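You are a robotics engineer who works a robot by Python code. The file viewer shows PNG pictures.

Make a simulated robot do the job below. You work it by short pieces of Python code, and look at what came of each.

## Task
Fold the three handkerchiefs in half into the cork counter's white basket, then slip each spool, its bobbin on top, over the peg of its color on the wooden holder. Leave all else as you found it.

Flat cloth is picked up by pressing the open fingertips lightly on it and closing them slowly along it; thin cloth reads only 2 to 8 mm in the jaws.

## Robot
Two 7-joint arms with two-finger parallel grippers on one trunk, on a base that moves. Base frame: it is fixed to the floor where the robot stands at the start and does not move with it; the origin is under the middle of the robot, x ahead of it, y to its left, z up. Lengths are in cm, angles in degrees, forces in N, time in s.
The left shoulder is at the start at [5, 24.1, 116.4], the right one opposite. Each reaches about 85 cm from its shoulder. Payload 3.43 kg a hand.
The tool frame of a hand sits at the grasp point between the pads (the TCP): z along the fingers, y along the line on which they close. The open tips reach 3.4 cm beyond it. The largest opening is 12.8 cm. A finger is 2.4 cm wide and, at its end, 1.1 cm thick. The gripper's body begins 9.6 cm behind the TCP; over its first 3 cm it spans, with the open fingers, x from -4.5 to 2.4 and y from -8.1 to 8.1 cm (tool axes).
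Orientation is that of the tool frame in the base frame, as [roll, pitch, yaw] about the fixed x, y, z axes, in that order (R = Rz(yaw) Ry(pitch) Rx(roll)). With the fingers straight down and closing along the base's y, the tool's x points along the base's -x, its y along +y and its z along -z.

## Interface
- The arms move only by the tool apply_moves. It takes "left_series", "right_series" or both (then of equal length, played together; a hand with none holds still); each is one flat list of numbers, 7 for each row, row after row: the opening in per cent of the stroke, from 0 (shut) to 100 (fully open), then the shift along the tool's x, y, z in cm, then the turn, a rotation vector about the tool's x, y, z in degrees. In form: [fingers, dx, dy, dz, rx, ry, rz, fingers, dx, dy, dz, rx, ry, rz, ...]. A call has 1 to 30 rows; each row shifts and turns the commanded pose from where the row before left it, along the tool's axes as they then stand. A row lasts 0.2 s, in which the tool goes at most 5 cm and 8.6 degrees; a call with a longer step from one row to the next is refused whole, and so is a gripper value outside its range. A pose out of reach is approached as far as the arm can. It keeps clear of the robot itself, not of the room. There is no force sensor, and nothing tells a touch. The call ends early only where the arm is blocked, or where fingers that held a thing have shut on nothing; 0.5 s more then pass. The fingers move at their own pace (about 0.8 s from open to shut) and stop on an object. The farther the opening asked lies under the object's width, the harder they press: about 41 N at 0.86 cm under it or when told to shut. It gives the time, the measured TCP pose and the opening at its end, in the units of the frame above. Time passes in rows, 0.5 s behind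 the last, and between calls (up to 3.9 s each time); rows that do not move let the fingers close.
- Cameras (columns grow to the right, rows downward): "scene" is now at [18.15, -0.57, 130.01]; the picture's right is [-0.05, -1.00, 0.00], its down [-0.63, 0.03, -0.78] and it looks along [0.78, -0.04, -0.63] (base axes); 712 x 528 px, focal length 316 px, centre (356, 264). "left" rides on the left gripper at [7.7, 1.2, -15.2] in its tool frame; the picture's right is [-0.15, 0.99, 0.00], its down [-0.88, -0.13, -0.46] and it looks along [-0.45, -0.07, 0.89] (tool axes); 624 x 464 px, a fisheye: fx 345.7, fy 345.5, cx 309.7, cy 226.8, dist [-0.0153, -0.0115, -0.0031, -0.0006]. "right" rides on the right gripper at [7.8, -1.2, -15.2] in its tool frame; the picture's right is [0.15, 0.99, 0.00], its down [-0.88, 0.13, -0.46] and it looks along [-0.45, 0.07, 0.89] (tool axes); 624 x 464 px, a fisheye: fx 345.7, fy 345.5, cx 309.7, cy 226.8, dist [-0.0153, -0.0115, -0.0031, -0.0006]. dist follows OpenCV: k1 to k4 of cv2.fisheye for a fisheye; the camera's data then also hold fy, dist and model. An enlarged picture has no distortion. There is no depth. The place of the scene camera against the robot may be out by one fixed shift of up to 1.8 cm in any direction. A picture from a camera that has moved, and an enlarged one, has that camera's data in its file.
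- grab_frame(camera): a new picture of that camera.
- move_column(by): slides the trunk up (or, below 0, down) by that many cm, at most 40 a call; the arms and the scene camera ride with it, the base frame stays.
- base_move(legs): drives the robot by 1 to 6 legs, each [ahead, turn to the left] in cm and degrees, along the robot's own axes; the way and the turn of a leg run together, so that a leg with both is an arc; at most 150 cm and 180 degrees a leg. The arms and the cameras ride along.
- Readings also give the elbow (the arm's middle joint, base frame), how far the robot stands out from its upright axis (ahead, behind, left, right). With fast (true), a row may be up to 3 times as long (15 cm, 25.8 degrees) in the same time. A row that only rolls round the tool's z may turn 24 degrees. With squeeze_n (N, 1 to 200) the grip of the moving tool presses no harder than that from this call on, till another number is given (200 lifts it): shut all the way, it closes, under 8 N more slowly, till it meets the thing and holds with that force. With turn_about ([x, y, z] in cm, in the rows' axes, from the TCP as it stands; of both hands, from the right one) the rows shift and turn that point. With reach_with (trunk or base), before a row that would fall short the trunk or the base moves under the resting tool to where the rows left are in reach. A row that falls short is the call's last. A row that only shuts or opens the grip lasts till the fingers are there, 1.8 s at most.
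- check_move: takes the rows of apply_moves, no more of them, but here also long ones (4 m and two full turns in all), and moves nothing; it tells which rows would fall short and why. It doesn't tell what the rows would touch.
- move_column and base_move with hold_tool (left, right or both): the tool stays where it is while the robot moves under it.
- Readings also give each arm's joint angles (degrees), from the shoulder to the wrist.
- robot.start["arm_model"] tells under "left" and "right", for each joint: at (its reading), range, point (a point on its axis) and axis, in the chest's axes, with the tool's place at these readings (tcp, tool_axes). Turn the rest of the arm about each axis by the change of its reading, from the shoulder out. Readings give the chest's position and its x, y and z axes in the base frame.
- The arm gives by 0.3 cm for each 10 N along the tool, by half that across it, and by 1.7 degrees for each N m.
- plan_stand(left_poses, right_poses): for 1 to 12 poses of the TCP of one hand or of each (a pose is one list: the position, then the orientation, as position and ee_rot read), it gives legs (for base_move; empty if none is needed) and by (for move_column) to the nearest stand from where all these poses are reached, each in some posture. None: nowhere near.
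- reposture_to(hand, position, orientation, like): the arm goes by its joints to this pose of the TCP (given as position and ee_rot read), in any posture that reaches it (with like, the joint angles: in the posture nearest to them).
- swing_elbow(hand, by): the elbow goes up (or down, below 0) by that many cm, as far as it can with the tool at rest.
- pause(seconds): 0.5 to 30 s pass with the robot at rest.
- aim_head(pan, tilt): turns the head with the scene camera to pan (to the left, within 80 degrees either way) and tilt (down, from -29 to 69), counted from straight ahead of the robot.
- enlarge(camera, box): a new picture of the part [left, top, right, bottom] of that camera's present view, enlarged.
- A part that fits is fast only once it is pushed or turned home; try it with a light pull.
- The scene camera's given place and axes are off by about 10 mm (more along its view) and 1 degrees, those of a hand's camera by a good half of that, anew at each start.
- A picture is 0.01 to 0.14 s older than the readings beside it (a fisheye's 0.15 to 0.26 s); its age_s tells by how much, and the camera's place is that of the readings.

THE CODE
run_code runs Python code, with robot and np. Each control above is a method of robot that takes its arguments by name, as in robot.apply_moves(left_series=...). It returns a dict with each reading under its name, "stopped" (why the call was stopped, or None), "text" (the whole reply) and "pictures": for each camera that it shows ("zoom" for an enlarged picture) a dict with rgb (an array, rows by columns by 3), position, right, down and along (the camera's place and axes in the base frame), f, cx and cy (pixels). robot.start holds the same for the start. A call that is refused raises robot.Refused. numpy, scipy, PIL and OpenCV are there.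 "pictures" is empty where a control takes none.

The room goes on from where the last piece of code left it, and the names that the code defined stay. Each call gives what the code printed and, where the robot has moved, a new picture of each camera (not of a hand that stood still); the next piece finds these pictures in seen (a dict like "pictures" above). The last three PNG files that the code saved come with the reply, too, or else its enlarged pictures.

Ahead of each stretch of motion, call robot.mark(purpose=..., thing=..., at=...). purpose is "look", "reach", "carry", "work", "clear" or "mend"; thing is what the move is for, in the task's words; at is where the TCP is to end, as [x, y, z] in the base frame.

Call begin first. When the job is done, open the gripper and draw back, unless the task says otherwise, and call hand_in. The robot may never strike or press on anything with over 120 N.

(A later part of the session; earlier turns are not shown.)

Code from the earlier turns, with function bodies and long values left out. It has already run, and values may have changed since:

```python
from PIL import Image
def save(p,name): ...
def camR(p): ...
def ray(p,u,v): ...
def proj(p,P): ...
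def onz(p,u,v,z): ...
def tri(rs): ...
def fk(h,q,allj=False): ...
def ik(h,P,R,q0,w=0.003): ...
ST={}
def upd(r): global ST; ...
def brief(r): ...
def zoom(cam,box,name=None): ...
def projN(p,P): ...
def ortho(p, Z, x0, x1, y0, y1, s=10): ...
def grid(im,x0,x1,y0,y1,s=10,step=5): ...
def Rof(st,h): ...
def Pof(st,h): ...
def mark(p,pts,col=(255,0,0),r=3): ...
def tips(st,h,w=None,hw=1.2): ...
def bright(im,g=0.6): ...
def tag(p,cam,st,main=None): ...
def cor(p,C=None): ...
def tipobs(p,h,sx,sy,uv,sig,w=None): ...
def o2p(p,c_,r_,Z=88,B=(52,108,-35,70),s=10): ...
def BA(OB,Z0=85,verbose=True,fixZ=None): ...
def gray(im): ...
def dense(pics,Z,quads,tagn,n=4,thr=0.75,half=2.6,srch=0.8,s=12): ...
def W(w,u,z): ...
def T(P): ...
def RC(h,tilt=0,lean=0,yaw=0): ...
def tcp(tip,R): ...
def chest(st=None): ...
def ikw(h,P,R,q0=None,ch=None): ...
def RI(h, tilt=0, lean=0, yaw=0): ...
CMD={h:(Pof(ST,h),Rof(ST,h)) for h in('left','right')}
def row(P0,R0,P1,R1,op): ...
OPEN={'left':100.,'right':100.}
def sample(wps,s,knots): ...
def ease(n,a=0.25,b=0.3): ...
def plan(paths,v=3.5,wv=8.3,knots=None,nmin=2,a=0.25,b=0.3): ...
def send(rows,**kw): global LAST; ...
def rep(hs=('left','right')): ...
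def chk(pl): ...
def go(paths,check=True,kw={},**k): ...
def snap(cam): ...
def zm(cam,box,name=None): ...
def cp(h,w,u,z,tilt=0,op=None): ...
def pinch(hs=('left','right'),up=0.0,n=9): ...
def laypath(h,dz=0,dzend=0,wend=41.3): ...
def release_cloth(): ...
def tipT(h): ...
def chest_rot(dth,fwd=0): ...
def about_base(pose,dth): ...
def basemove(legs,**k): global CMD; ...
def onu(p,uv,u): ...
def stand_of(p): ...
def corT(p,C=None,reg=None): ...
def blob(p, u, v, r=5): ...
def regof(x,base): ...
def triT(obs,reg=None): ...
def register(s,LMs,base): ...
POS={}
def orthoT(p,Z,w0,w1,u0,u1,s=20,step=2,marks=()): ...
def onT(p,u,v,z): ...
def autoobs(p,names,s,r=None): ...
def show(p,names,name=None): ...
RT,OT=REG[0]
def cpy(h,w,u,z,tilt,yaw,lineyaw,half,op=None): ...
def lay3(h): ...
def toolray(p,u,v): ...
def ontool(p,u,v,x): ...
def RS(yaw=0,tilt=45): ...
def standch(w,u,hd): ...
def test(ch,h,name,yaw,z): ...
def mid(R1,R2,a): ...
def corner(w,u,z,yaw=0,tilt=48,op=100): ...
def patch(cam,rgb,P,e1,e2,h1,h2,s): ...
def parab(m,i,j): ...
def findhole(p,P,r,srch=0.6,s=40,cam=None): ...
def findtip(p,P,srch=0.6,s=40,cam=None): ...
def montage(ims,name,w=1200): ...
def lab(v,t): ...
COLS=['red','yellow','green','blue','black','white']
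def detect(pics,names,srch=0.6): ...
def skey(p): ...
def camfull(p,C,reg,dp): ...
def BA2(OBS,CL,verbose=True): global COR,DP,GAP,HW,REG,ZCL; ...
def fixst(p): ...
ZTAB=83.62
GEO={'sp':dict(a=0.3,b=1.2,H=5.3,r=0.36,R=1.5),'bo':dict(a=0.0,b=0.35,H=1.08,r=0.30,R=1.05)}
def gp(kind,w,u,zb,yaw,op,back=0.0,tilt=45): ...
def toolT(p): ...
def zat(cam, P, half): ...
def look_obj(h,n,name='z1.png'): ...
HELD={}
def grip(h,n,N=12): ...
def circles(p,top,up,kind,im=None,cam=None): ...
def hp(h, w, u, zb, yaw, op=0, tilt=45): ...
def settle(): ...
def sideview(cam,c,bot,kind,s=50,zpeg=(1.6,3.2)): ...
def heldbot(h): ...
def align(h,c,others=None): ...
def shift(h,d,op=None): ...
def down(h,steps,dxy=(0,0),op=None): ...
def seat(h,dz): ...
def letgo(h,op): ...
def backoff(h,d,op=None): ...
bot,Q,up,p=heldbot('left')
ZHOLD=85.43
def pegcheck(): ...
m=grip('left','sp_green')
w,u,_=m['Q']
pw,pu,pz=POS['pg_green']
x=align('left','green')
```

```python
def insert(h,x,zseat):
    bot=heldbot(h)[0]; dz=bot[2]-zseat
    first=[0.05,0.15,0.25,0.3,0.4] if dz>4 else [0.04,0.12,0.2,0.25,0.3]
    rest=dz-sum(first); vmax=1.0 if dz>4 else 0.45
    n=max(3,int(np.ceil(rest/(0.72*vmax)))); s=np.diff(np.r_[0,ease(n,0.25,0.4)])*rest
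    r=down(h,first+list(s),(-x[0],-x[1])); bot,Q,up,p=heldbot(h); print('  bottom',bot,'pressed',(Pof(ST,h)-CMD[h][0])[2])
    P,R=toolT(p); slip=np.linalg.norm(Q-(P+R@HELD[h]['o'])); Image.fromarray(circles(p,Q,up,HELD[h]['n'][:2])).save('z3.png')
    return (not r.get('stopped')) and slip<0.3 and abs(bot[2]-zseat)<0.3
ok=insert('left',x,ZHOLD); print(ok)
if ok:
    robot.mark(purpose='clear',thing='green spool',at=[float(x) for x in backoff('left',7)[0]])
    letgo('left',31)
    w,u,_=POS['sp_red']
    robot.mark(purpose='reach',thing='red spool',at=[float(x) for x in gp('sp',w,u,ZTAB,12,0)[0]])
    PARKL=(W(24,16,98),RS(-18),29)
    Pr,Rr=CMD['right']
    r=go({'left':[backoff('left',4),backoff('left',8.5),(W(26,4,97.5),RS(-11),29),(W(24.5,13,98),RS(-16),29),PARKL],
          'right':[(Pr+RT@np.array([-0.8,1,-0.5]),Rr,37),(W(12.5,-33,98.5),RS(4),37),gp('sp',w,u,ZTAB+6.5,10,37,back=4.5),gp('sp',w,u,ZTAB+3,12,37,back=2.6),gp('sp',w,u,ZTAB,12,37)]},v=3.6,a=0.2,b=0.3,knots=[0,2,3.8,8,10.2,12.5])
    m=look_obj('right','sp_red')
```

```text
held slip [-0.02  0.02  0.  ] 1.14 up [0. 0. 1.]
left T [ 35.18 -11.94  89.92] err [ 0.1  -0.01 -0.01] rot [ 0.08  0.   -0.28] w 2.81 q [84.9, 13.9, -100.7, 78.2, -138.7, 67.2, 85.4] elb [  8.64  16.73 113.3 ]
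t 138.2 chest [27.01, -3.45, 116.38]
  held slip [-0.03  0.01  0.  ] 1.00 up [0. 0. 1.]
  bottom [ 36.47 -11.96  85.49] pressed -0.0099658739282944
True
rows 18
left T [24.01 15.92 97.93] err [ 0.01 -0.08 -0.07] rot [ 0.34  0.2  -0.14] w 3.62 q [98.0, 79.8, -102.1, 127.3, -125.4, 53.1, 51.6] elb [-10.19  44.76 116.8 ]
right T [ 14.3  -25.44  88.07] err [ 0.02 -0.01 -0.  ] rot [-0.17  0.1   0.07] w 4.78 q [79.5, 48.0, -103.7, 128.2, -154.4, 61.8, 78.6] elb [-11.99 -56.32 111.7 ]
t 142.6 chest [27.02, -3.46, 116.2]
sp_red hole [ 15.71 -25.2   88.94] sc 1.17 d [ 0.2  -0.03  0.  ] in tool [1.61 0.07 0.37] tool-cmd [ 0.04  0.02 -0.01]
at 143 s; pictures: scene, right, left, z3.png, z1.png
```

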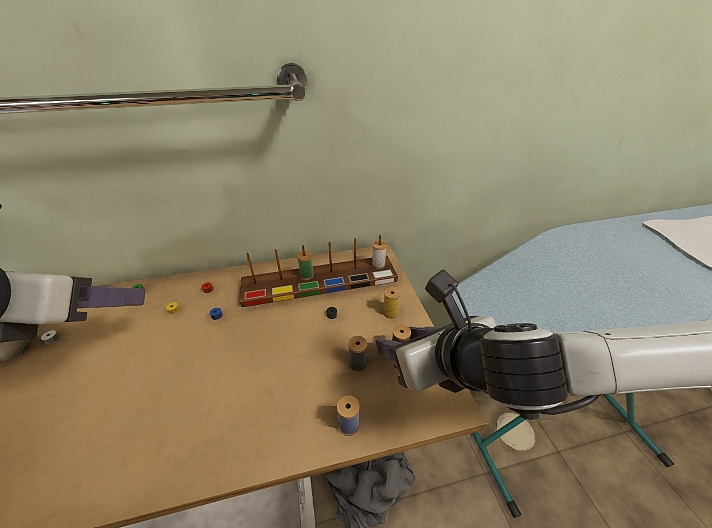

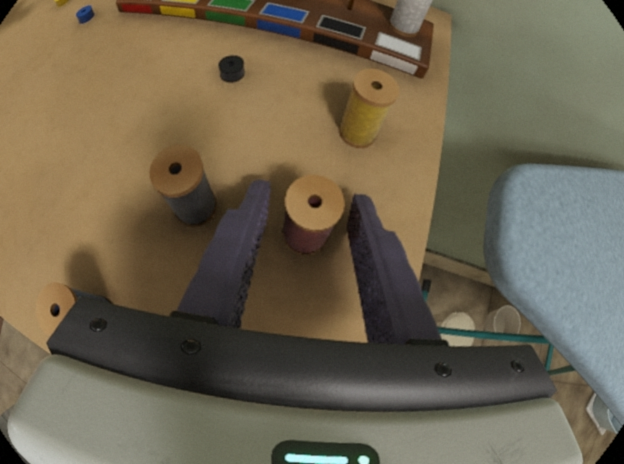

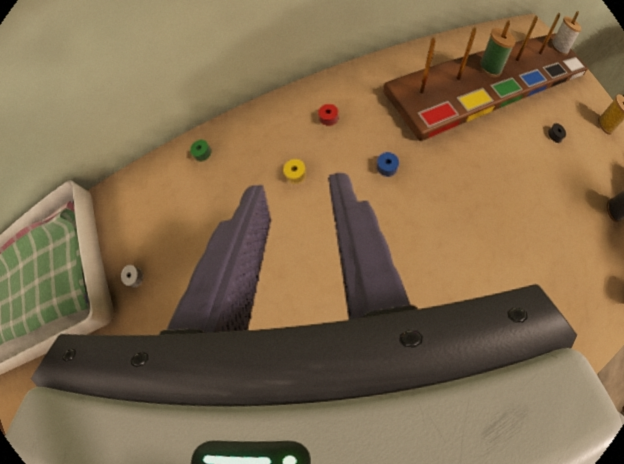

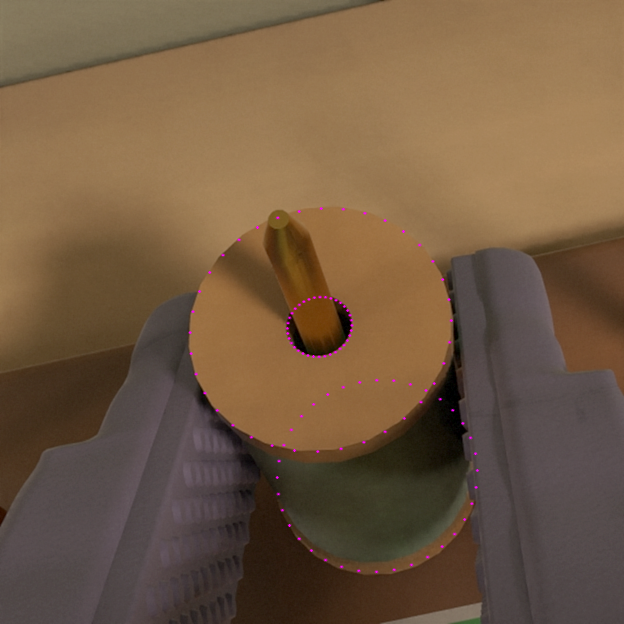

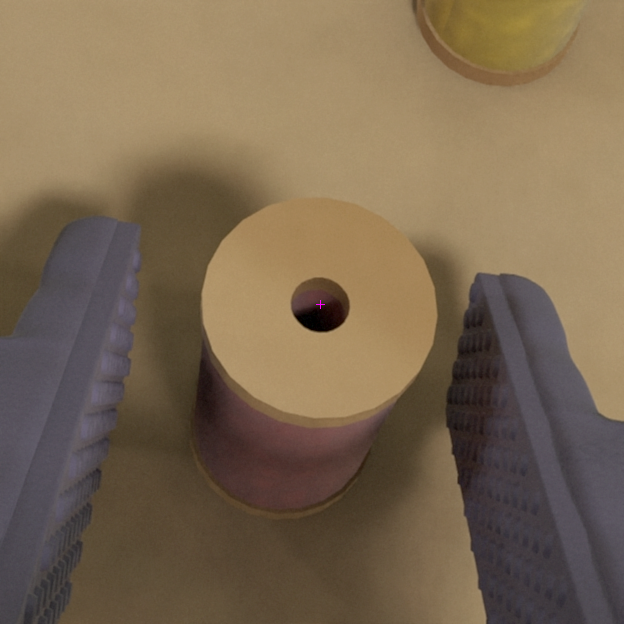

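```python
m=grip('right','sp_red')
w,u,_=m['Q']; pw,pu,pz=POS['pg_red']
pl={'right':[hp('right',w+0.1,u,ZTAB+3,12),hp('right',w+2,u+1.5,91.5,12),hp('right',26,-12,95,13),hp('right',33,pu-3,95.1,14),hp('right',pw,pu,pz+0.6,14)]}
print(chk(plan({'right':pl['right']+[hp('right',pw,pu,ZHOLD,14)]})))
robot.mark(purpose='carry',thing='red spool',at=[float(x) for x in hp('right',pw,pu,ZHOLD,14)[0]])
r=go(pl,v=3.8,b=0.35,knots=[0,1.3,3,7.2,10.7,13.2])
settle(); x=align('right','red')
```

```text
width 2.78 t 144.6
sp_red hole [ 15.59 -25.2   88.94] sc 1.19 d [ 0.08 -0.03  0.  ] in tool [1.52 0.06 0.29] tool-cmd [0.04 0.03 0.  ]
every row is in reach
rows 17
right T [35.14 -1.89 98.24] err [0.09 0.01 0.05] rot [-0.1 -0.1 -0. ] w 2.78 q [90.0, -8.1, -92.3, 58.5, -123.9, 57.5, 54.5] elb [  1.04 -30.06 115.9 ]
t 148.3 chest [27.01, -3.45, 116.03]
  held slip [-0.01 -0.01  0.  ] 1.16 up [0. 0. 1.]
  model obj-peg [ 0.1  -0.02  0.64]
  scene: e1 [ 0.18 -0.98] peg x -0.18 obj dx -0.13 dy -0.26 => obj-peg along e1 0.09
  left: e1 [-0.7  -0.71] peg x 0.04 obj dx 0.17 dy 0.01 => obj-peg along e1 0.07
  OBJ-PEG [-0.   -0.09] gap 0.642122878895492
at 149 s; pictures: scene, right, z1.png
```

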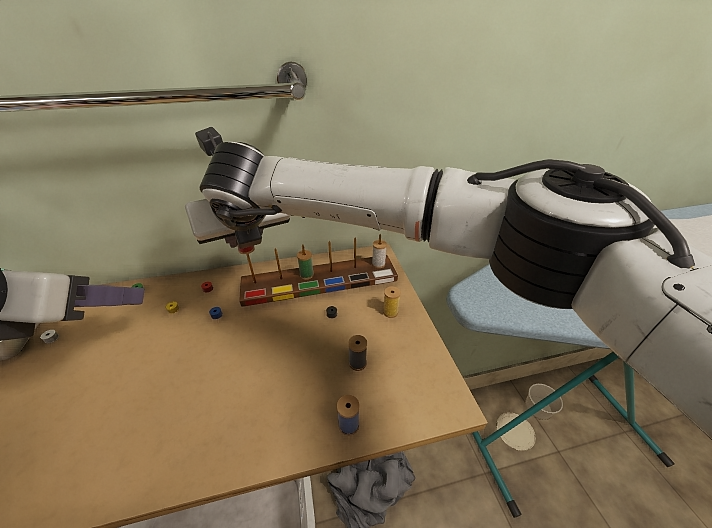

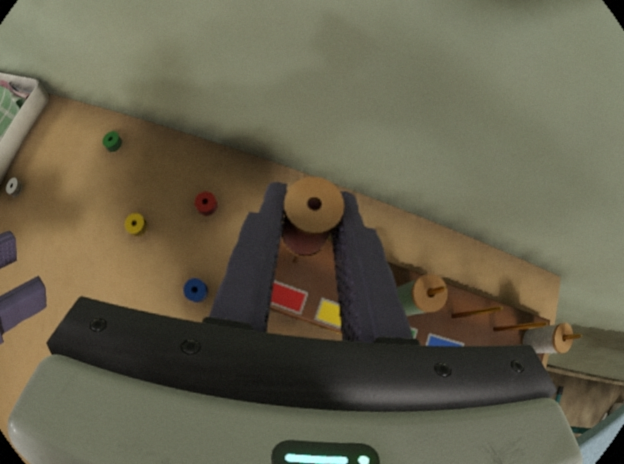

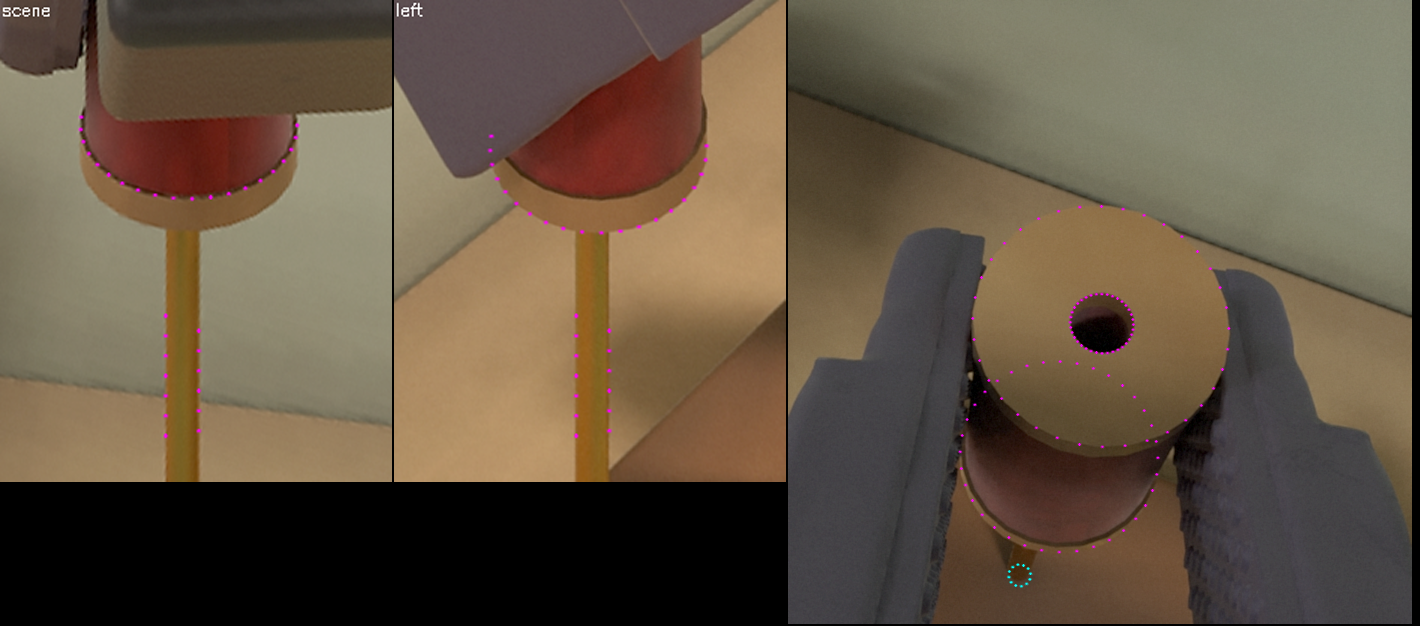

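```python
ok=insert('right',x,ZHOLD); print(ok)
if ok:
    robot.mark(purpose='clear',thing='red spool',at=[float(x) for x in backoff('right',7)[0]])
    letgo('right',31)
    w,u,_=POS['sp_yellow']
    robot.mark(purpose='reach',thing='yellow spool',at=[float(x) for x in gp('sp',w,u,ZTAB,6,0)[0]])
    r=go({'right':[backoff('right',4),backoff('right',8.5),gp('sp',23.5,-15,ZTAB+9,10,37),gp('sp',w,u+0.8,ZTAB+6.5,6,37,back=4.5),gp('sp',w,u,ZTAB+3,6,37,back=2.6),gp('sp',w,u,ZTAB,6,37)]},v=3.6,a=0.2,b=0.3,knots=[0,2,3.8,7.3,10.5,12.5,14.8])
    m=look_obj('right','sp_yellow')
```

```text
held slip [-0.01 -0.01  0.  ] 1.17 up [0. 0. 1.]
right T [35.1  -1.85 89.88] err [ 0.04 -0.05  0.06] rot [-0.2 -0.  -0. ] w 2.78 q [81.9, -9.5, -97.0, 55.0, -131.2, 51.0, 58.6] elb [  0.67 -29.3  111.5 ]
t 152.2 chest [27.02, -3.46, 116.03]
  held slip [-0.01 -0.    0.  ] 1.01 up [0. 0. 1.]
  bottom [36.36 -1.6  85.44] pressed 0.056737979760626445
True
rows 21
right T [ 22.83 -26.68  88.05] err [ 0.02  0.   -0.02] rot [0.06 0.1  0.14] w 4.7 q [82.1, 40.0, -102.2, 110.6, -147.2, 57.3, 76.5] elb [ -8.47 -53.53 112.3 ]
t 157.4 chest [27.02, -3.46, 116.18]
sp_yellow hole [ 24.43 -26.48  88.95] sc 1.10 d [0.37 0.07 0.  ] in tool [ 1.77 -0.01  0.48] tool-cmd [ 0.05  0.02 -0.03]
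at 157 s; pictures: scene, right, z3.png, z1.png
```

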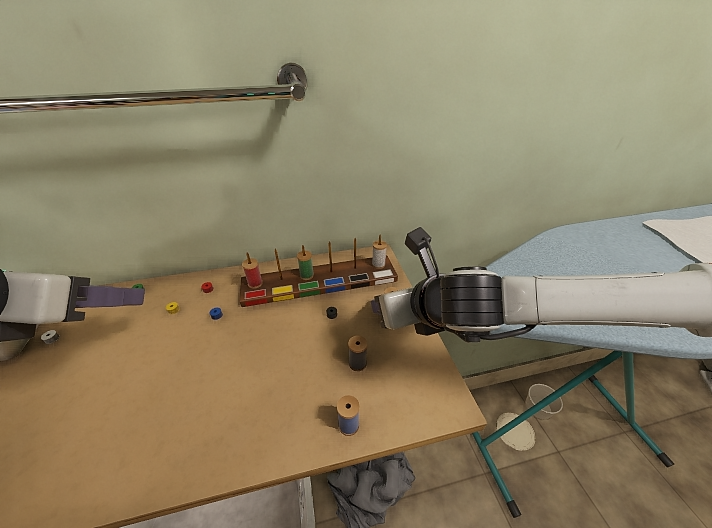

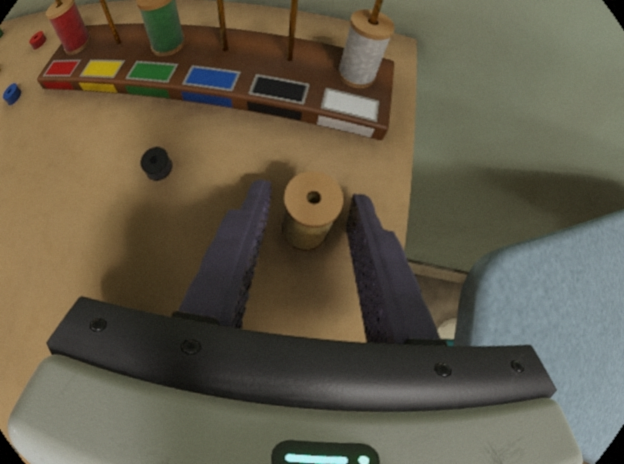

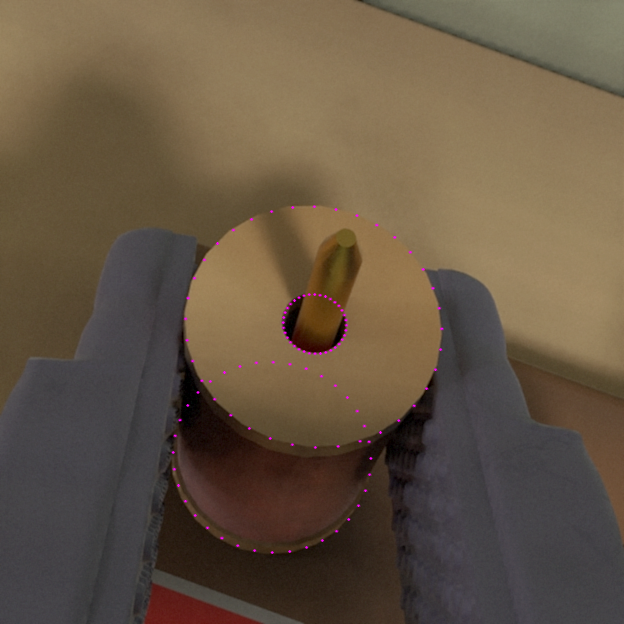

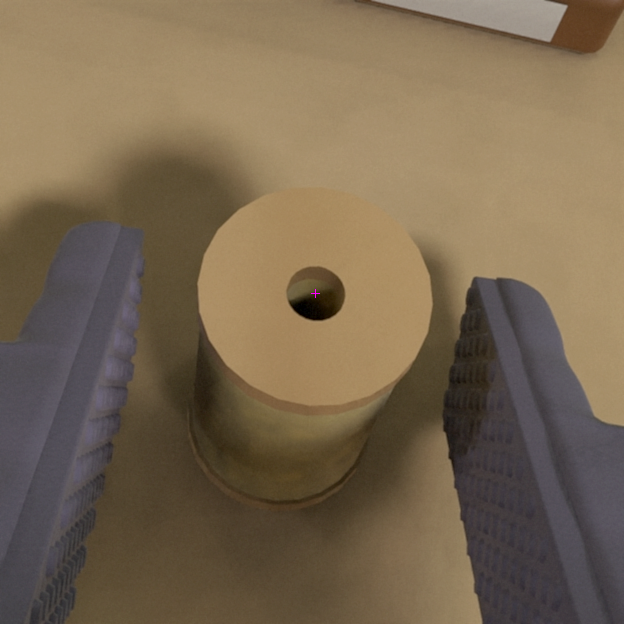

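```python
m=grip('right','sp_yellow')
w,u,_=m['Q']; pw,pu,pz=POS['pg_yellow']
pl={'right':[hp('right',w,u,ZTAB+3,6),hp('right',w+1.2,u+2,91.5,6),hp('right',29,-17,95,5),hp('right',33.3,pu-3,95.1,5),hp('right',pw-0.05,pu+0.06,pz+0.6,5)]}
print(chk(plan({'right':pl['right']+[hp('right',pw,pu,ZHOLD,5)]})))
robot.mark(purpose='carry',thing='yellow spool',at=[float(x) for x in hp('right',pw,pu,ZHOLD,5)[0]])
r=go(pl,v=3.6,b=0.35,knots=[0,1.3,3,5.8,8.5,11])
settle(); x=align('right','yellow')
```

```text
width 2.73 t 159.2
sp_yellow hole [ 24.32 -26.6   88.95] sc 1.10 d [ 0.26 -0.04  0.  ] in tool [1.67 0.05 0.48] tool-cmd [-0.01 -0.02  0.04]
every row is in reach
rows 13
right T [34.83 -6.88 98.23] err [ 0.03 -0.03  0.01] rot [ 0.01  0.   -0.21] w 2.73 q [91.9, -2.7, -95.0, 65.7, -126.3, 62.4, 65.3] elb [  1.07 -32.98 116.8 ]
t 162.1 chest [27.02, -3.45, 115.98]
  held slip [0.01 0.02 0.  ] 1.11 up [0.   0.01 1.  ]
  model obj-peg [0.   0.01 0.61]
  scene: e1 [ 0.08 -1.  ] peg x -0.18 obj dx -0.15 dy 0.19 => obj-peg along e1 0.02
  left: e1 [-0.79 -0.62] peg x 0.04 obj dx 0.18 dy 0.02 => obj-peg along e1 0.13
  OBJ-PEG [-0.13 -0.04] gap 0.6077869265211291
at 163 s; pictures: scene, right, z1.png
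```

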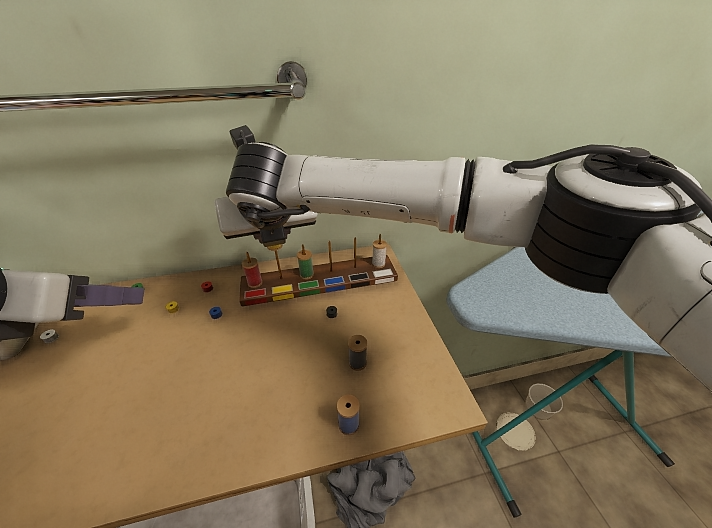

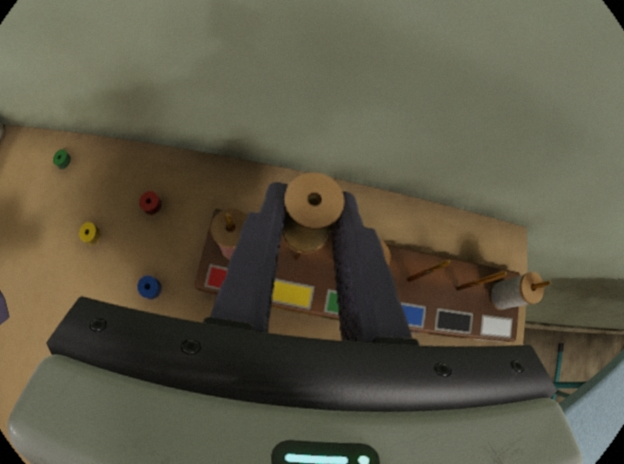

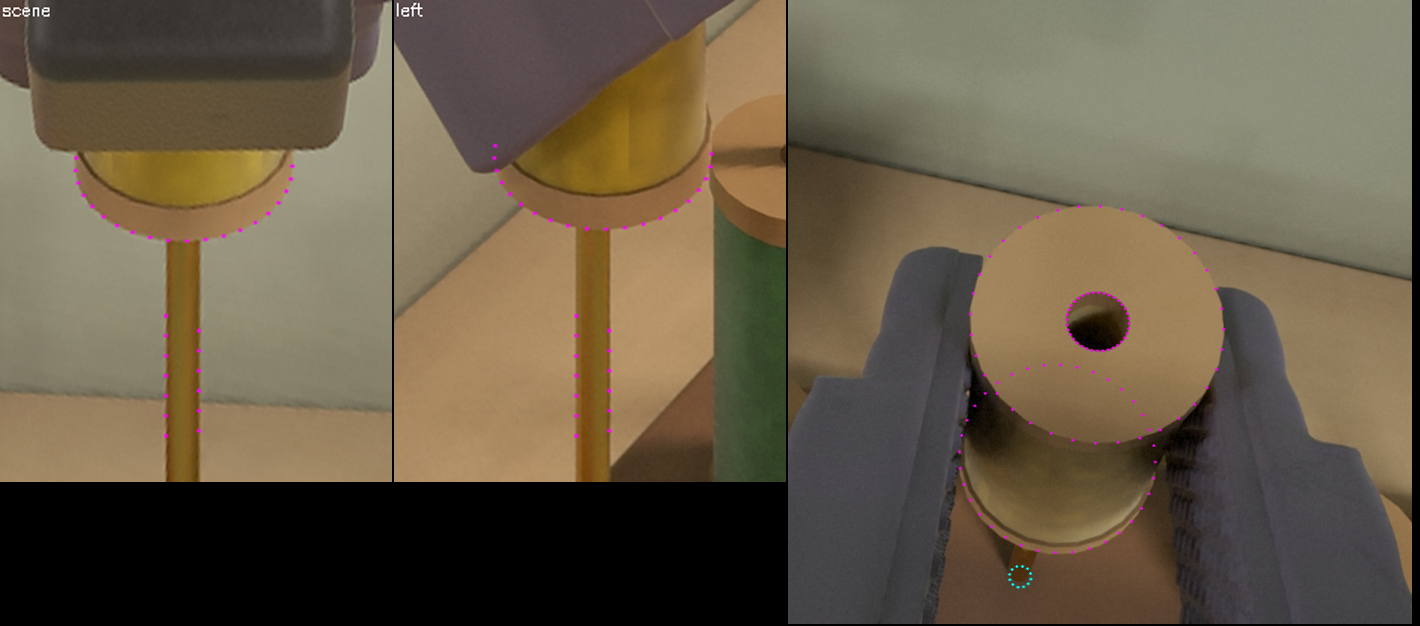

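```python
ok=insert('right',x,ZHOLD); print(ok)
if ok:
    robot.mark(purpose='clear',thing='yellow spool',at=[float(x) for x in backoff('right',7)[0]])
    letgo('right',29)
    w,u,_=POS['sp_black']; w+=0.15
    robot.mark(purpose='reach',thing='black spool',at=[float(x) for x in gp('sp',w,u,ZTAB,20,0)[0]])
    r=go({'right':[backoff('right',4),backoff('right',8.5),gp('sp',19,-14,ZTAB+9.5,13,37),gp('sp',w,u,ZTAB+6.5,19,37,back=2.8),gp('sp',w,u,ZTAB+3,20,37,back=1.8),gp('sp',w,u,ZTAB,20,37)]},v=3.4,a=0.2,b=0.3,knots=[0,2,3.8,7.3,10,11.8,14])
    m=look_obj('right','sp_black')
```

```text
held slip [0.01 0.01 0.  ] 1.11 up [0.   0.01 1.  ]
right T [35.01 -6.87 89.92] err [ 0.08 -0.06  0.04] rot [ 0.01  0.   -0.21] w 2.73 q [83.8, -4.2, -99.5, 61.9, -133.8, 56.2, 69.5] elb [  0.87 -32.09 112.3 ]
t 165.9 chest [27.02, -3.45, 115.98]
  held slip [-0.01  0.01  0.  ] 0.90 up [0.   0.01 1.  ]
  bottom [36.52 -6.78 85.46] pressed 0.03809560123342237
True
rows 20
right T [ 13.68 -18.4   88.1 ] err [ 0.04 -0.02  0.03] rot [0.  0.1 0. ] w 4.73 q [82.9, 37.5, -107.3, 126.5, -153.8, 61.1, 80.4] elb [ -7.56 -52.62 112.5 ]
t 171.0 chest [27.02, -3.45, 116.22]
sp_black hole [ 14.89 -17.87  88.95] sc 1.18 d [0.23 0.08 0.  ] in tool [ 1.52 -0.07  0.32] tool-cmd [ 0.05 -0.    0.02]
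at 171 s; pictures: scene, right, z3.png, z1.png
```

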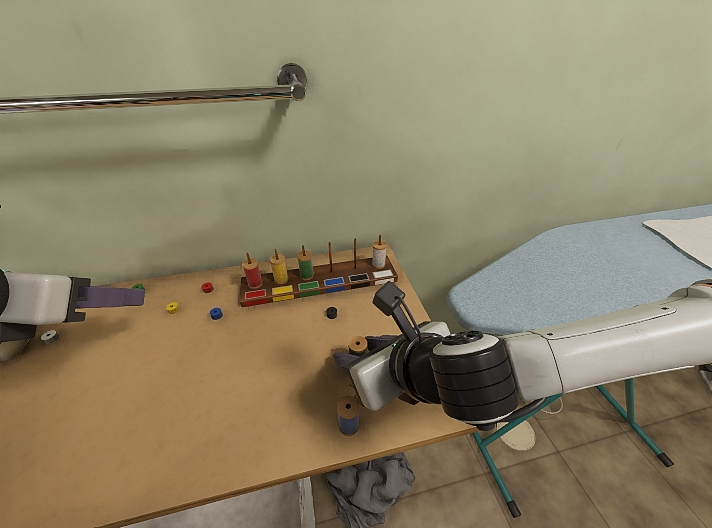

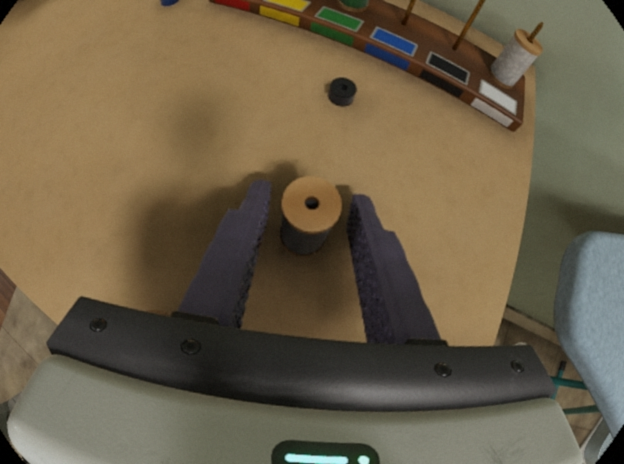

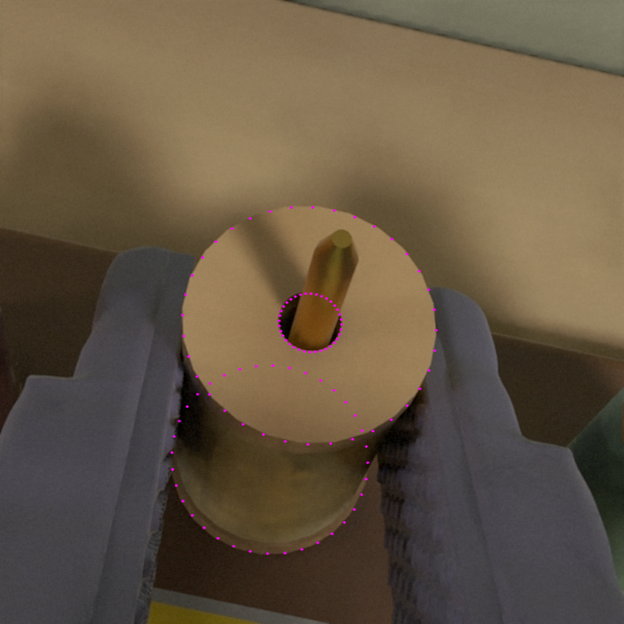

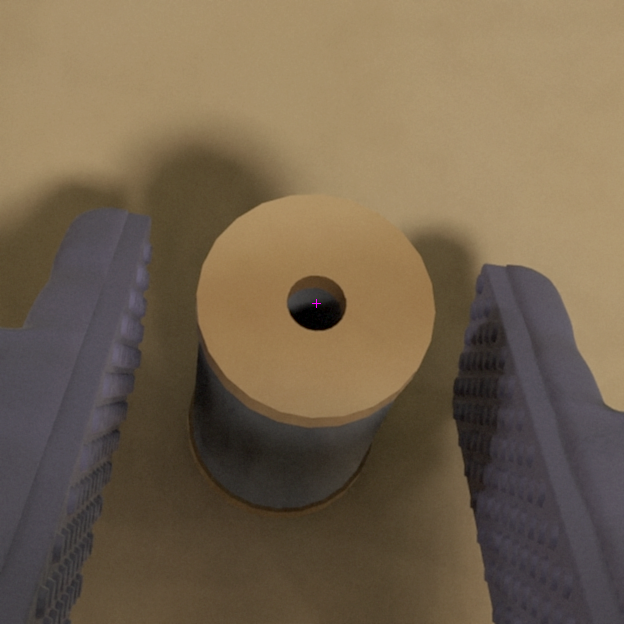

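```python
m=grip('right','sp_black')
w,u,_=m['Q']; pw,pu,pz=POS['pg_black']
pl={'right':[hp('right',w+0.3,u,ZTAB+3,19),hp('right',w+4,u-1,91,15),hp('right',26,-20.5,94.6,8),hp('right',33,pu+0.5,95.1,2),hp('right',pw,pu+0.06,pz+0.6,0)]}
robot.mark(purpose='carry',thing='black spool',at=[float(x) for x in hp('right',pw,pu,ZHOLD,0)[0]])
r=go(pl,v=3.6,b=0.35,knots=[0,1.3,3,5.4,7.6,10])
settle(); x=align('right','black')
```

```text
width 2.73 t 173.1
sp_black hole [ 14.93 -17.98  88.95] sc 1.19 d [ 0.27 -0.03  0.  ] in tool [1.53 0.04 0.34] tool-cmd [ 0.05 -0.01  0.03]
rows 11
right T [ 35.22 -22.42  98.21] err [ 0.02 -0.08 -0.01] rot [-0.06 -0.2  -0.14] w 2.73 q [93.4, 19.1, -97.4, 79.7, -125.3, 59.3, 64.1] elb [ -1.72 -44.35 117.8 ]
t 175.6 chest [27.02, -3.46, 116.29]
  held slip [-0. -0.  0.] 1.18 up [0.01 0.   1.  ]
  model obj-peg [-0.02 -0.    0.57]
  scene: e1 [-0.22 -0.98] peg x -0.12 obj dx -0.06 dy 0.22 => obj-peg along e1 0.07
  left: e1 [-0.9  -0.43] peg x 0.06 obj dx 0.23 dy -0.04 => obj-peg along e1 0.20
  OBJ-PEG [-0.19 -0.03] gap 0.5732633579755628
at 176 s; pictures: scene, right, z1.png
```

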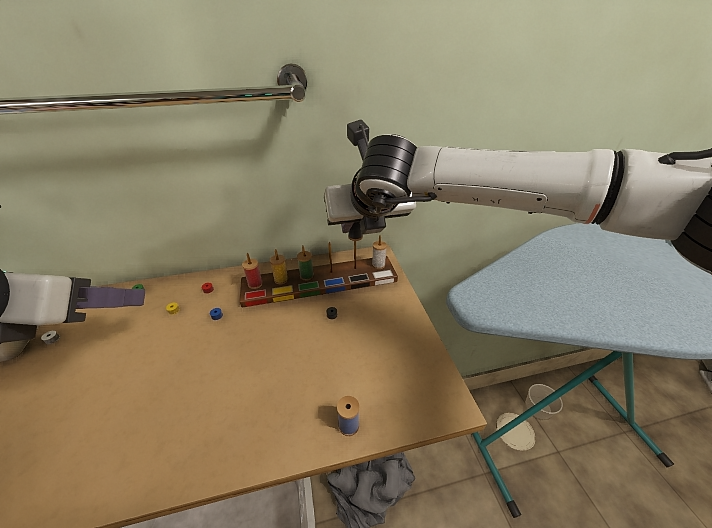

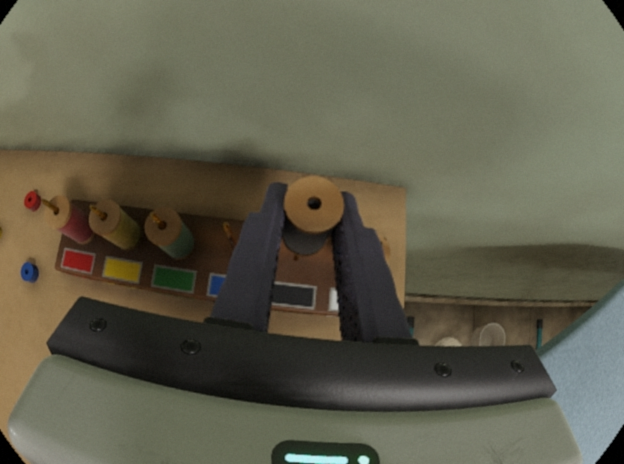

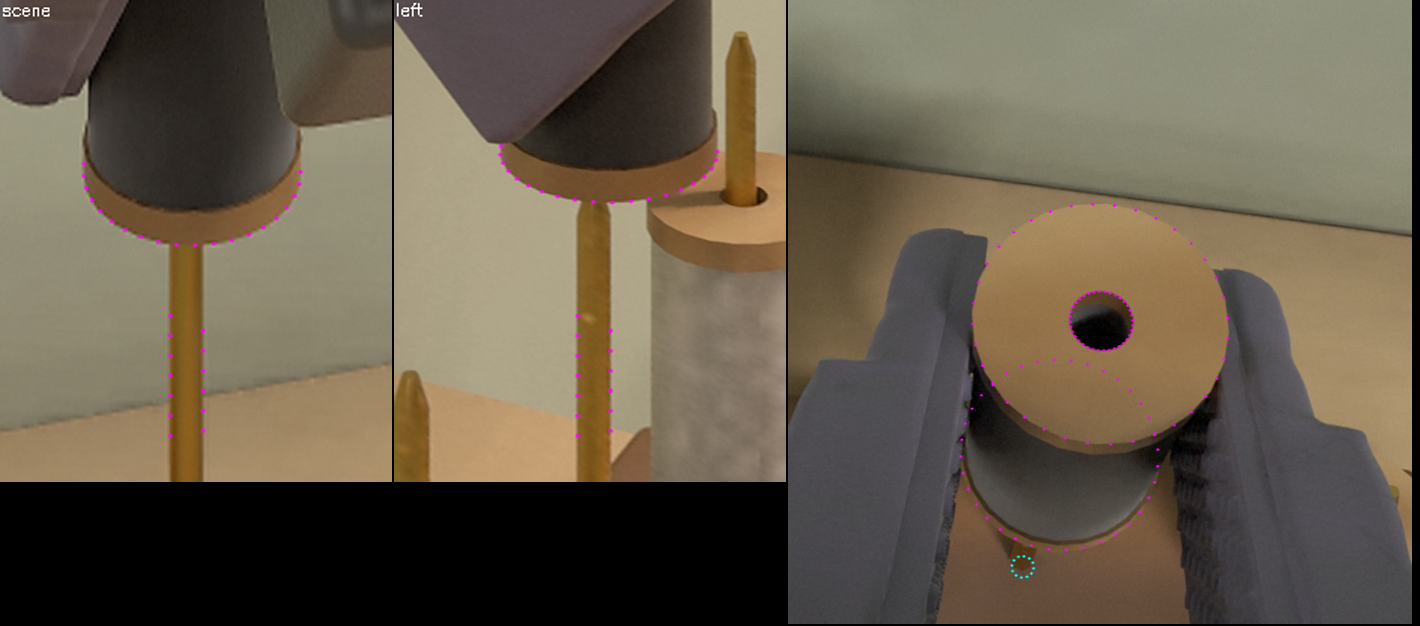

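```python
ok=insert('right',x*0.92,ZHOLD); print(ok)
if ok:
    robot.mark(purpose='clear',thing='black spool',at=[float(x) for x in backoff('right',7)[0]])
    letgo('right',29)
    w,u=5.6,-14.35
    POS['sp_blue']=np.array([w,u,88.95])
    robot.mark(purpose='reach',thing='blue spool',at=[float(x) for x in gp('sp',w,u,ZTAB,42,0)[0]])
    r=go({'right':[backoff('right',4),backoff('right',8.5),gp('sp',15,-20,ZTAB+9.5,22,37),gp('sp',w,u,ZTAB+6.5,40,37,back=2.8),gp('sp',w,u,ZTAB+3,42,37,back=1.8),gp('sp',w,u,ZTAB,42,37)]},v=3.4,a=0.2,b=0.3,knots=[0,2,3.8,8,11.5,13.3,15.5])
    m=look_obj('right','sp_blue')
```

```text
held slip [-0. -0.  0.] 1.18 up [0.01 0.   1.  ]
right T [ 35.45 -22.36  89.92] err [ 0.08 -0.05  0.  ] rot [-0.06 -0.2  -0.14] w 2.73 q [86.0, 17.2, -101.6, 76.1, -133.4, 53.0, 69.4] elb [ -1.41 -43.51 113.6 ]
t 179.5 chest [27.01, -3.45, 116.1]
  held slip [-0.02 -0.01  0.  ] 0.90 up [0.01 0.   1.  ]
  bottom [ 36.73 -22.4   85.44] pressed 0.004830296432814407
True
Traceback (most recent call last):
  File "code63", line 9, in <module>
    r=go({'right':[backoff('right',4),backoff('right',8.5),gp('sp',15,-20,ZTAB+9.5,22,37),gp('sp',w,u,ZTAB+6.5,40,37,back=2.8),gp('sp',w,u,ZTAB+3,42,37,back=1.8),gp('sp',w,u,ZTAB,42,37)]},v=3.4,a=0.2,b=0.3,knots=[0,2,3.8,8,11.5,13.3,15.5])
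  File "code14", line 55, in go
    if 'every row is in reach' not in t: raise RuntimeError(t)
                                         ^^^^^^^^^^^^^^^^^^^^^
RuntimeError: right hand would fall short: row 13, 14 (row 13: joint 4 at its end (1 is at the shoulder); short by 1.2 cm and 1.0 degrees; another posture of the arm reaches the last pose; with reach_with the robot looks for a place from which the rows are in reach)
at 180 s; pictures: scene, right, z3.png
```

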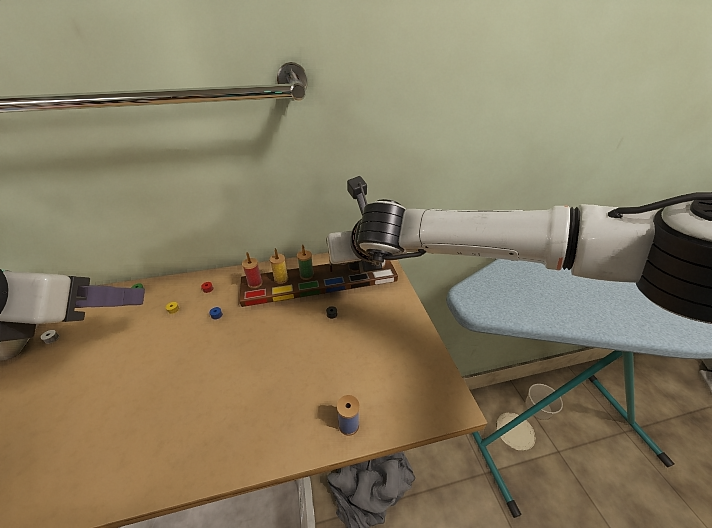

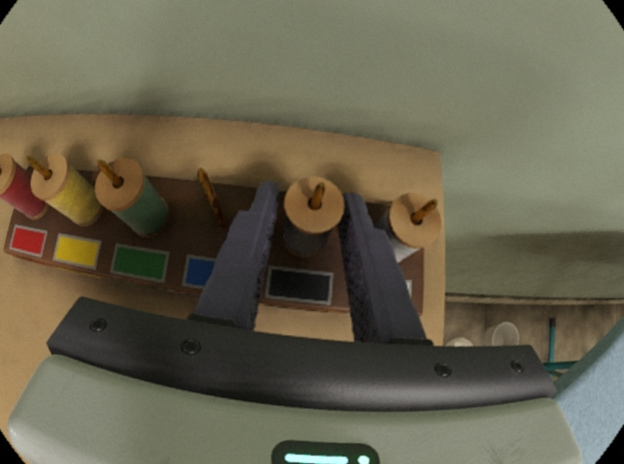

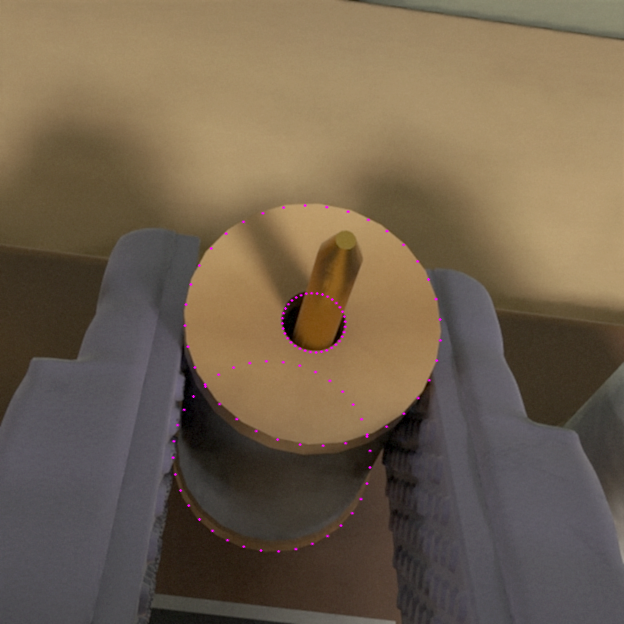

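```python
w,u=5.6,-14.35; KN_=[0,2,3.8,8.5,12.5,14.3,16.5]
for YB in (52,58,65,72):
    pl={'right':[backoff('right',4),backoff('right',8.5),gp('sp',15.5,-19,ZTAB+9,YB*0.5,37),gp('sp',w+0.5,u,ZTAB+6.2,YB-2,37,back=2.0),gp('sp',w,u,ZTAB+3,YB,37,back=1.2),gp('sp',w,u,ZTAB,YB,37)]}
    t=chk(plan(pl,v=3.4,a=0.2,b=0.3,knots=KN_)); print(YB,t, [int(ikw('right',p[0],p[1])[0][3]) for p in pl['right']])
    if 'every row' in t and YB>=58: break
if 'every row' in t:
    robot.mark(purpose='reach',thing='blue spool',at=[float(x) for x in gp('sp',w,u,ZTAB,YB,0)[0]])
    r=go(pl,v=3.4,a=0.2,b=0.3,knots=KN_)
    m=look_obj('right','sp_blue')
```

```text
52 every row is in reach [86, 96, 129, 141, 138, 134]
58 every row is in reach [86, 96, 128, 138, 135, 132]
rows 19
right T [  4.96 -15.4   88.05] err [ 0.03  0.01 -0.02] rot [-0.15  0.1   0.35] w 4.81 q [84.5, 49.6, -111.0, 131.9, -134.8, 33.0, 34.9] elb [-12.42 -56.97 113.6 ]
t 184.6 chest [27.01, -3.46, 116.36]
sp_blue hole [  5.49 -14.4   88.95] sc 1.18 d [-0.11 -0.05  0.  ] in tool [ 1.44 -0.09  0.17] tool-cmd [ 0.02  0.01 -0.02]
at 185 s; pictures: scene, right, z1.png
```

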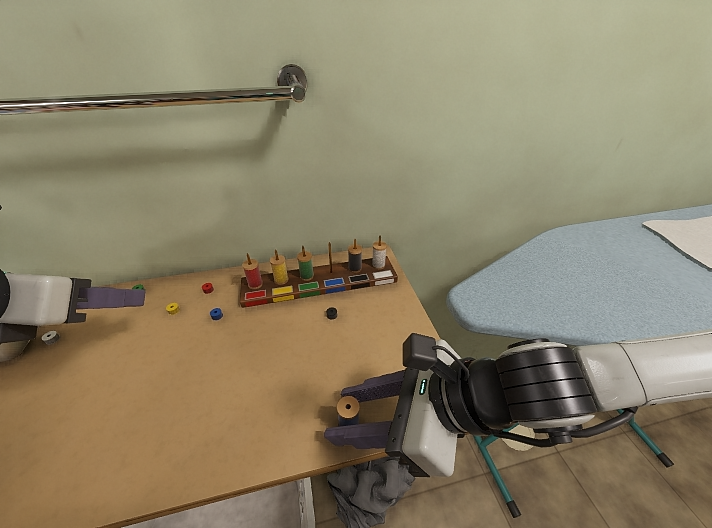

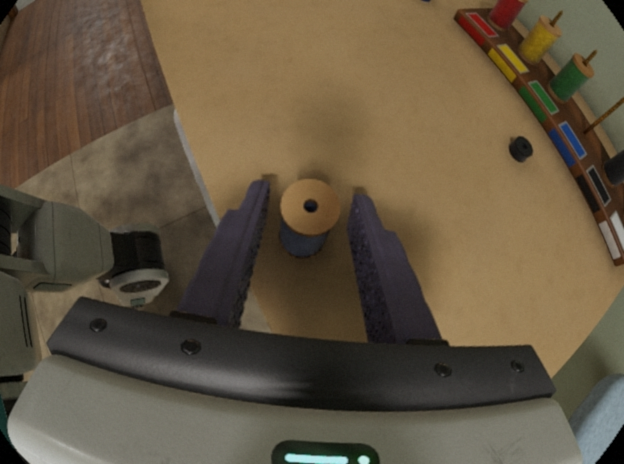

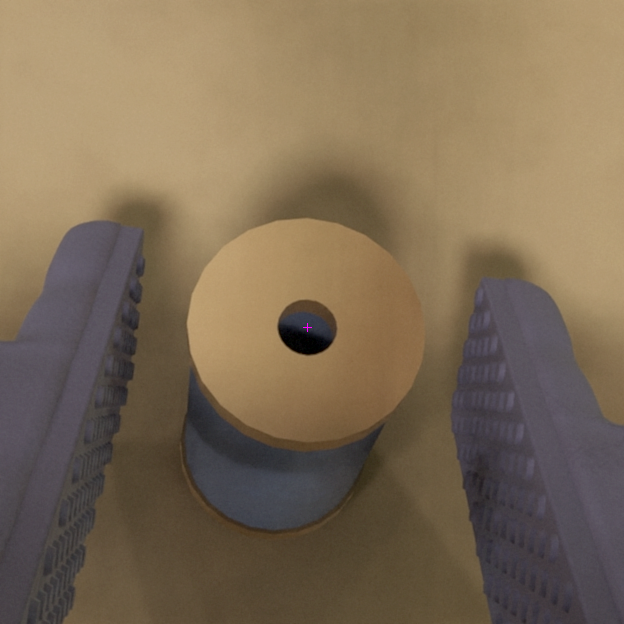

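```python
m=grip('right','sp_blue')
w,u,_=m['Q']; pw,pu,pz=POS['pg_blue']
pl={'right':[hp('right',w+0.5,u,ZTAB+2.5,57),hp('right',w+6,u-0.5,89.5,46),hp('right',24,-16,94.2,20),hp('right',33,pu,95.1,4),hp('right',pw+0.08,pu+0.08,pz+0.6,1)]}
robot.mark(purpose='carry',thing='blue spool',at=[float(x) for x in hp('right',pw,pu,ZHOLD,1)[0]])
r=go(pl,v=3.6,b=0.35,knots=[0,1.2,3.3,7,9.8,12.2])
settle(); x=align('right','blue')
```

```text
width 2.81 t 186.5
sp_blue hole [  5.68 -14.46  88.95] sc 1.17 d [ 0.08 -0.11  0.  ] in tool [1.41 0.07 0.24] tool-cmd [0.06 0.01 0.05]
rows 15
right T [ 35.47 -17.16  98.23] err [ 0.09 -0.05  0.  ] rot [ 0.17 -0.   -0.07] w 2.81 q [93.1, 11.6, -97.2, 75.4, -125.8, 60.6, 66.0] elb [ -0.32 -40.57 117.7 ]
t 189.9 chest [27.01, -3.46, 116.24]
  held slip [-0.01  0.01  0.  ] 1.18 up [0. 0. 1.]
  model obj-peg [0.17 0.1  0.6 ]
  scene: e1 [-0.12 -0.99] peg x -0.16 obj dx -0.14 dy -0.22 => obj-peg along e1 -0.10
  left: e1 [-0.88 -0.48] peg x 0.04 obj dx 0.23 dy -0.01 => obj-peg along e1 -0.01
  OBJ-PEG [-0.03  0.1 ] gap 0.6016153178413788
at 190 s; pictures: scene, right, z1.png
```

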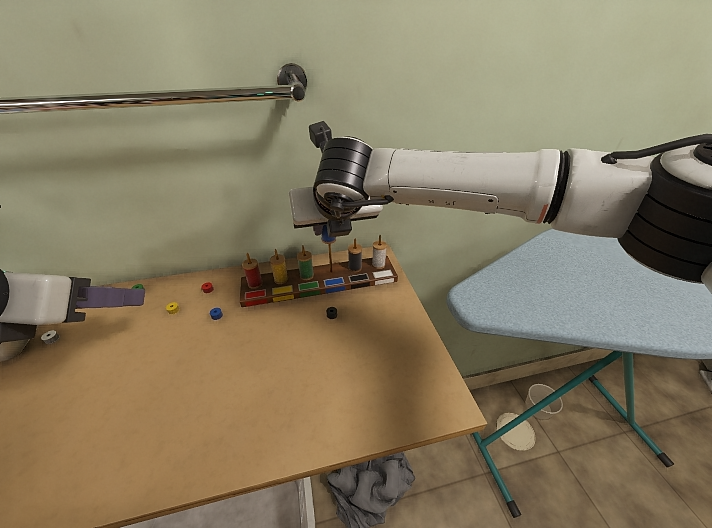

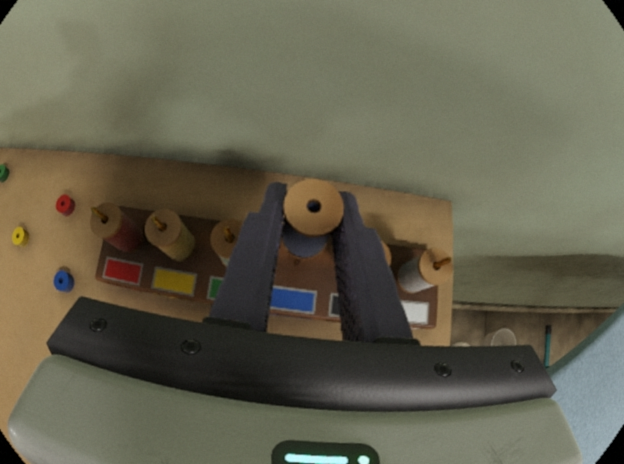

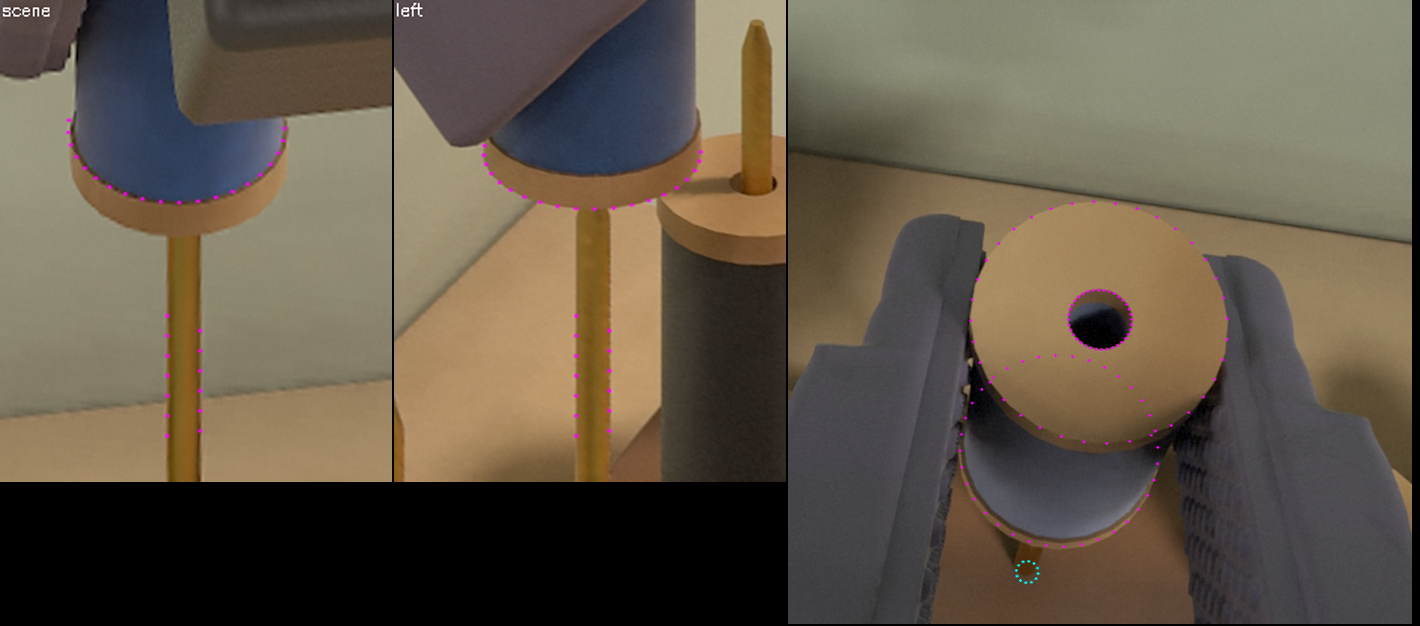

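```python
ok=insert('right',x*0.9,ZHOLD); print(ok)
if ok:
    robot.mark(purpose='clear',thing='blue spool',at=[float(x) for x in backoff('right',7)[0]])
    letgo('right',29)
    w,u,_=POS['bo_black']; w+=0.2
    robot.mark(purpose='reach',thing='black bobbin',at=[float(x) for x in gp('bo',w,u,ZTAB,4,0)[0]])
    r=go({'right':[backoff('right',4),backoff('right',8),gp('bo',w,u-0.5,ZTAB+5.5,3,29,back=-0.3),gp('bo',w,u,ZTAB+2,4,29,back=0.2),gp('bo',w,u,ZTAB,4,29)]},v=2.4,a=0.2,b=0.45,knots=[0,2,3.8,6.3,8.3,10])
    settle(); rep(['right']); m=look_obj('right','bo_black')
    save(zat('left',POS['bo_black'],30),'z2.png')
```

```text
held slip [-0.01  0.01  0.  ] 1.18 up [0. 0. 1.]
right T [ 35.48 -17.24  89.92] err [ 0.07 -0.04  0.02] rot [ 0.07  0.   -0.07] w 2.81 q [84.8, 10.4, -100.5, 72.4, -134.7, 55.0, 70.8] elb [ -0.19 -39.95 113.1 ]
t 193.7 chest [27.01, -3.45, 116.24]
  held slip [-0.    0.03  0.  ] 1.01 up [0. 0. 1.]
  bottom [ 36.65 -17.25  85.43] pressed 0.02077348309977367
True
rows 14
right T [ 24.73 -15.68  87.27] err [0.03 0.01 0.05] rot [-0.44 -0.1   0.14] w 3.71 q [83.4, 17.9, -104.9, 99.1, -146.3, 65.5, 87.4] elb [ -1.68 -43.84 112.3 ]
t 197.6 chest [27.01, -3.45, 116.3]
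right T [ 24.73 -15.68  87.27] err [0.03 0.01 0.05] rot [-0.44 -0.1   0.14] w 3.71 q [83.4, 17.9, -104.9, 99.1, -146.3, 65.5, 87.4] elb [ -1.68 -43.84 112.3 ]
t 198.1 chest [27.01, -3.46, 116.3]
bo_black hole [ 26.26 -15.54  84.7 ] sc 0.96 d [0.21 0.04 0.  ] in tool [-0.73 -0.02  2.89] tool-cmd [0.04 0.05 0.03]
at 198 s; pictures: scene, right, z3.png, z1.png, z2.png
```

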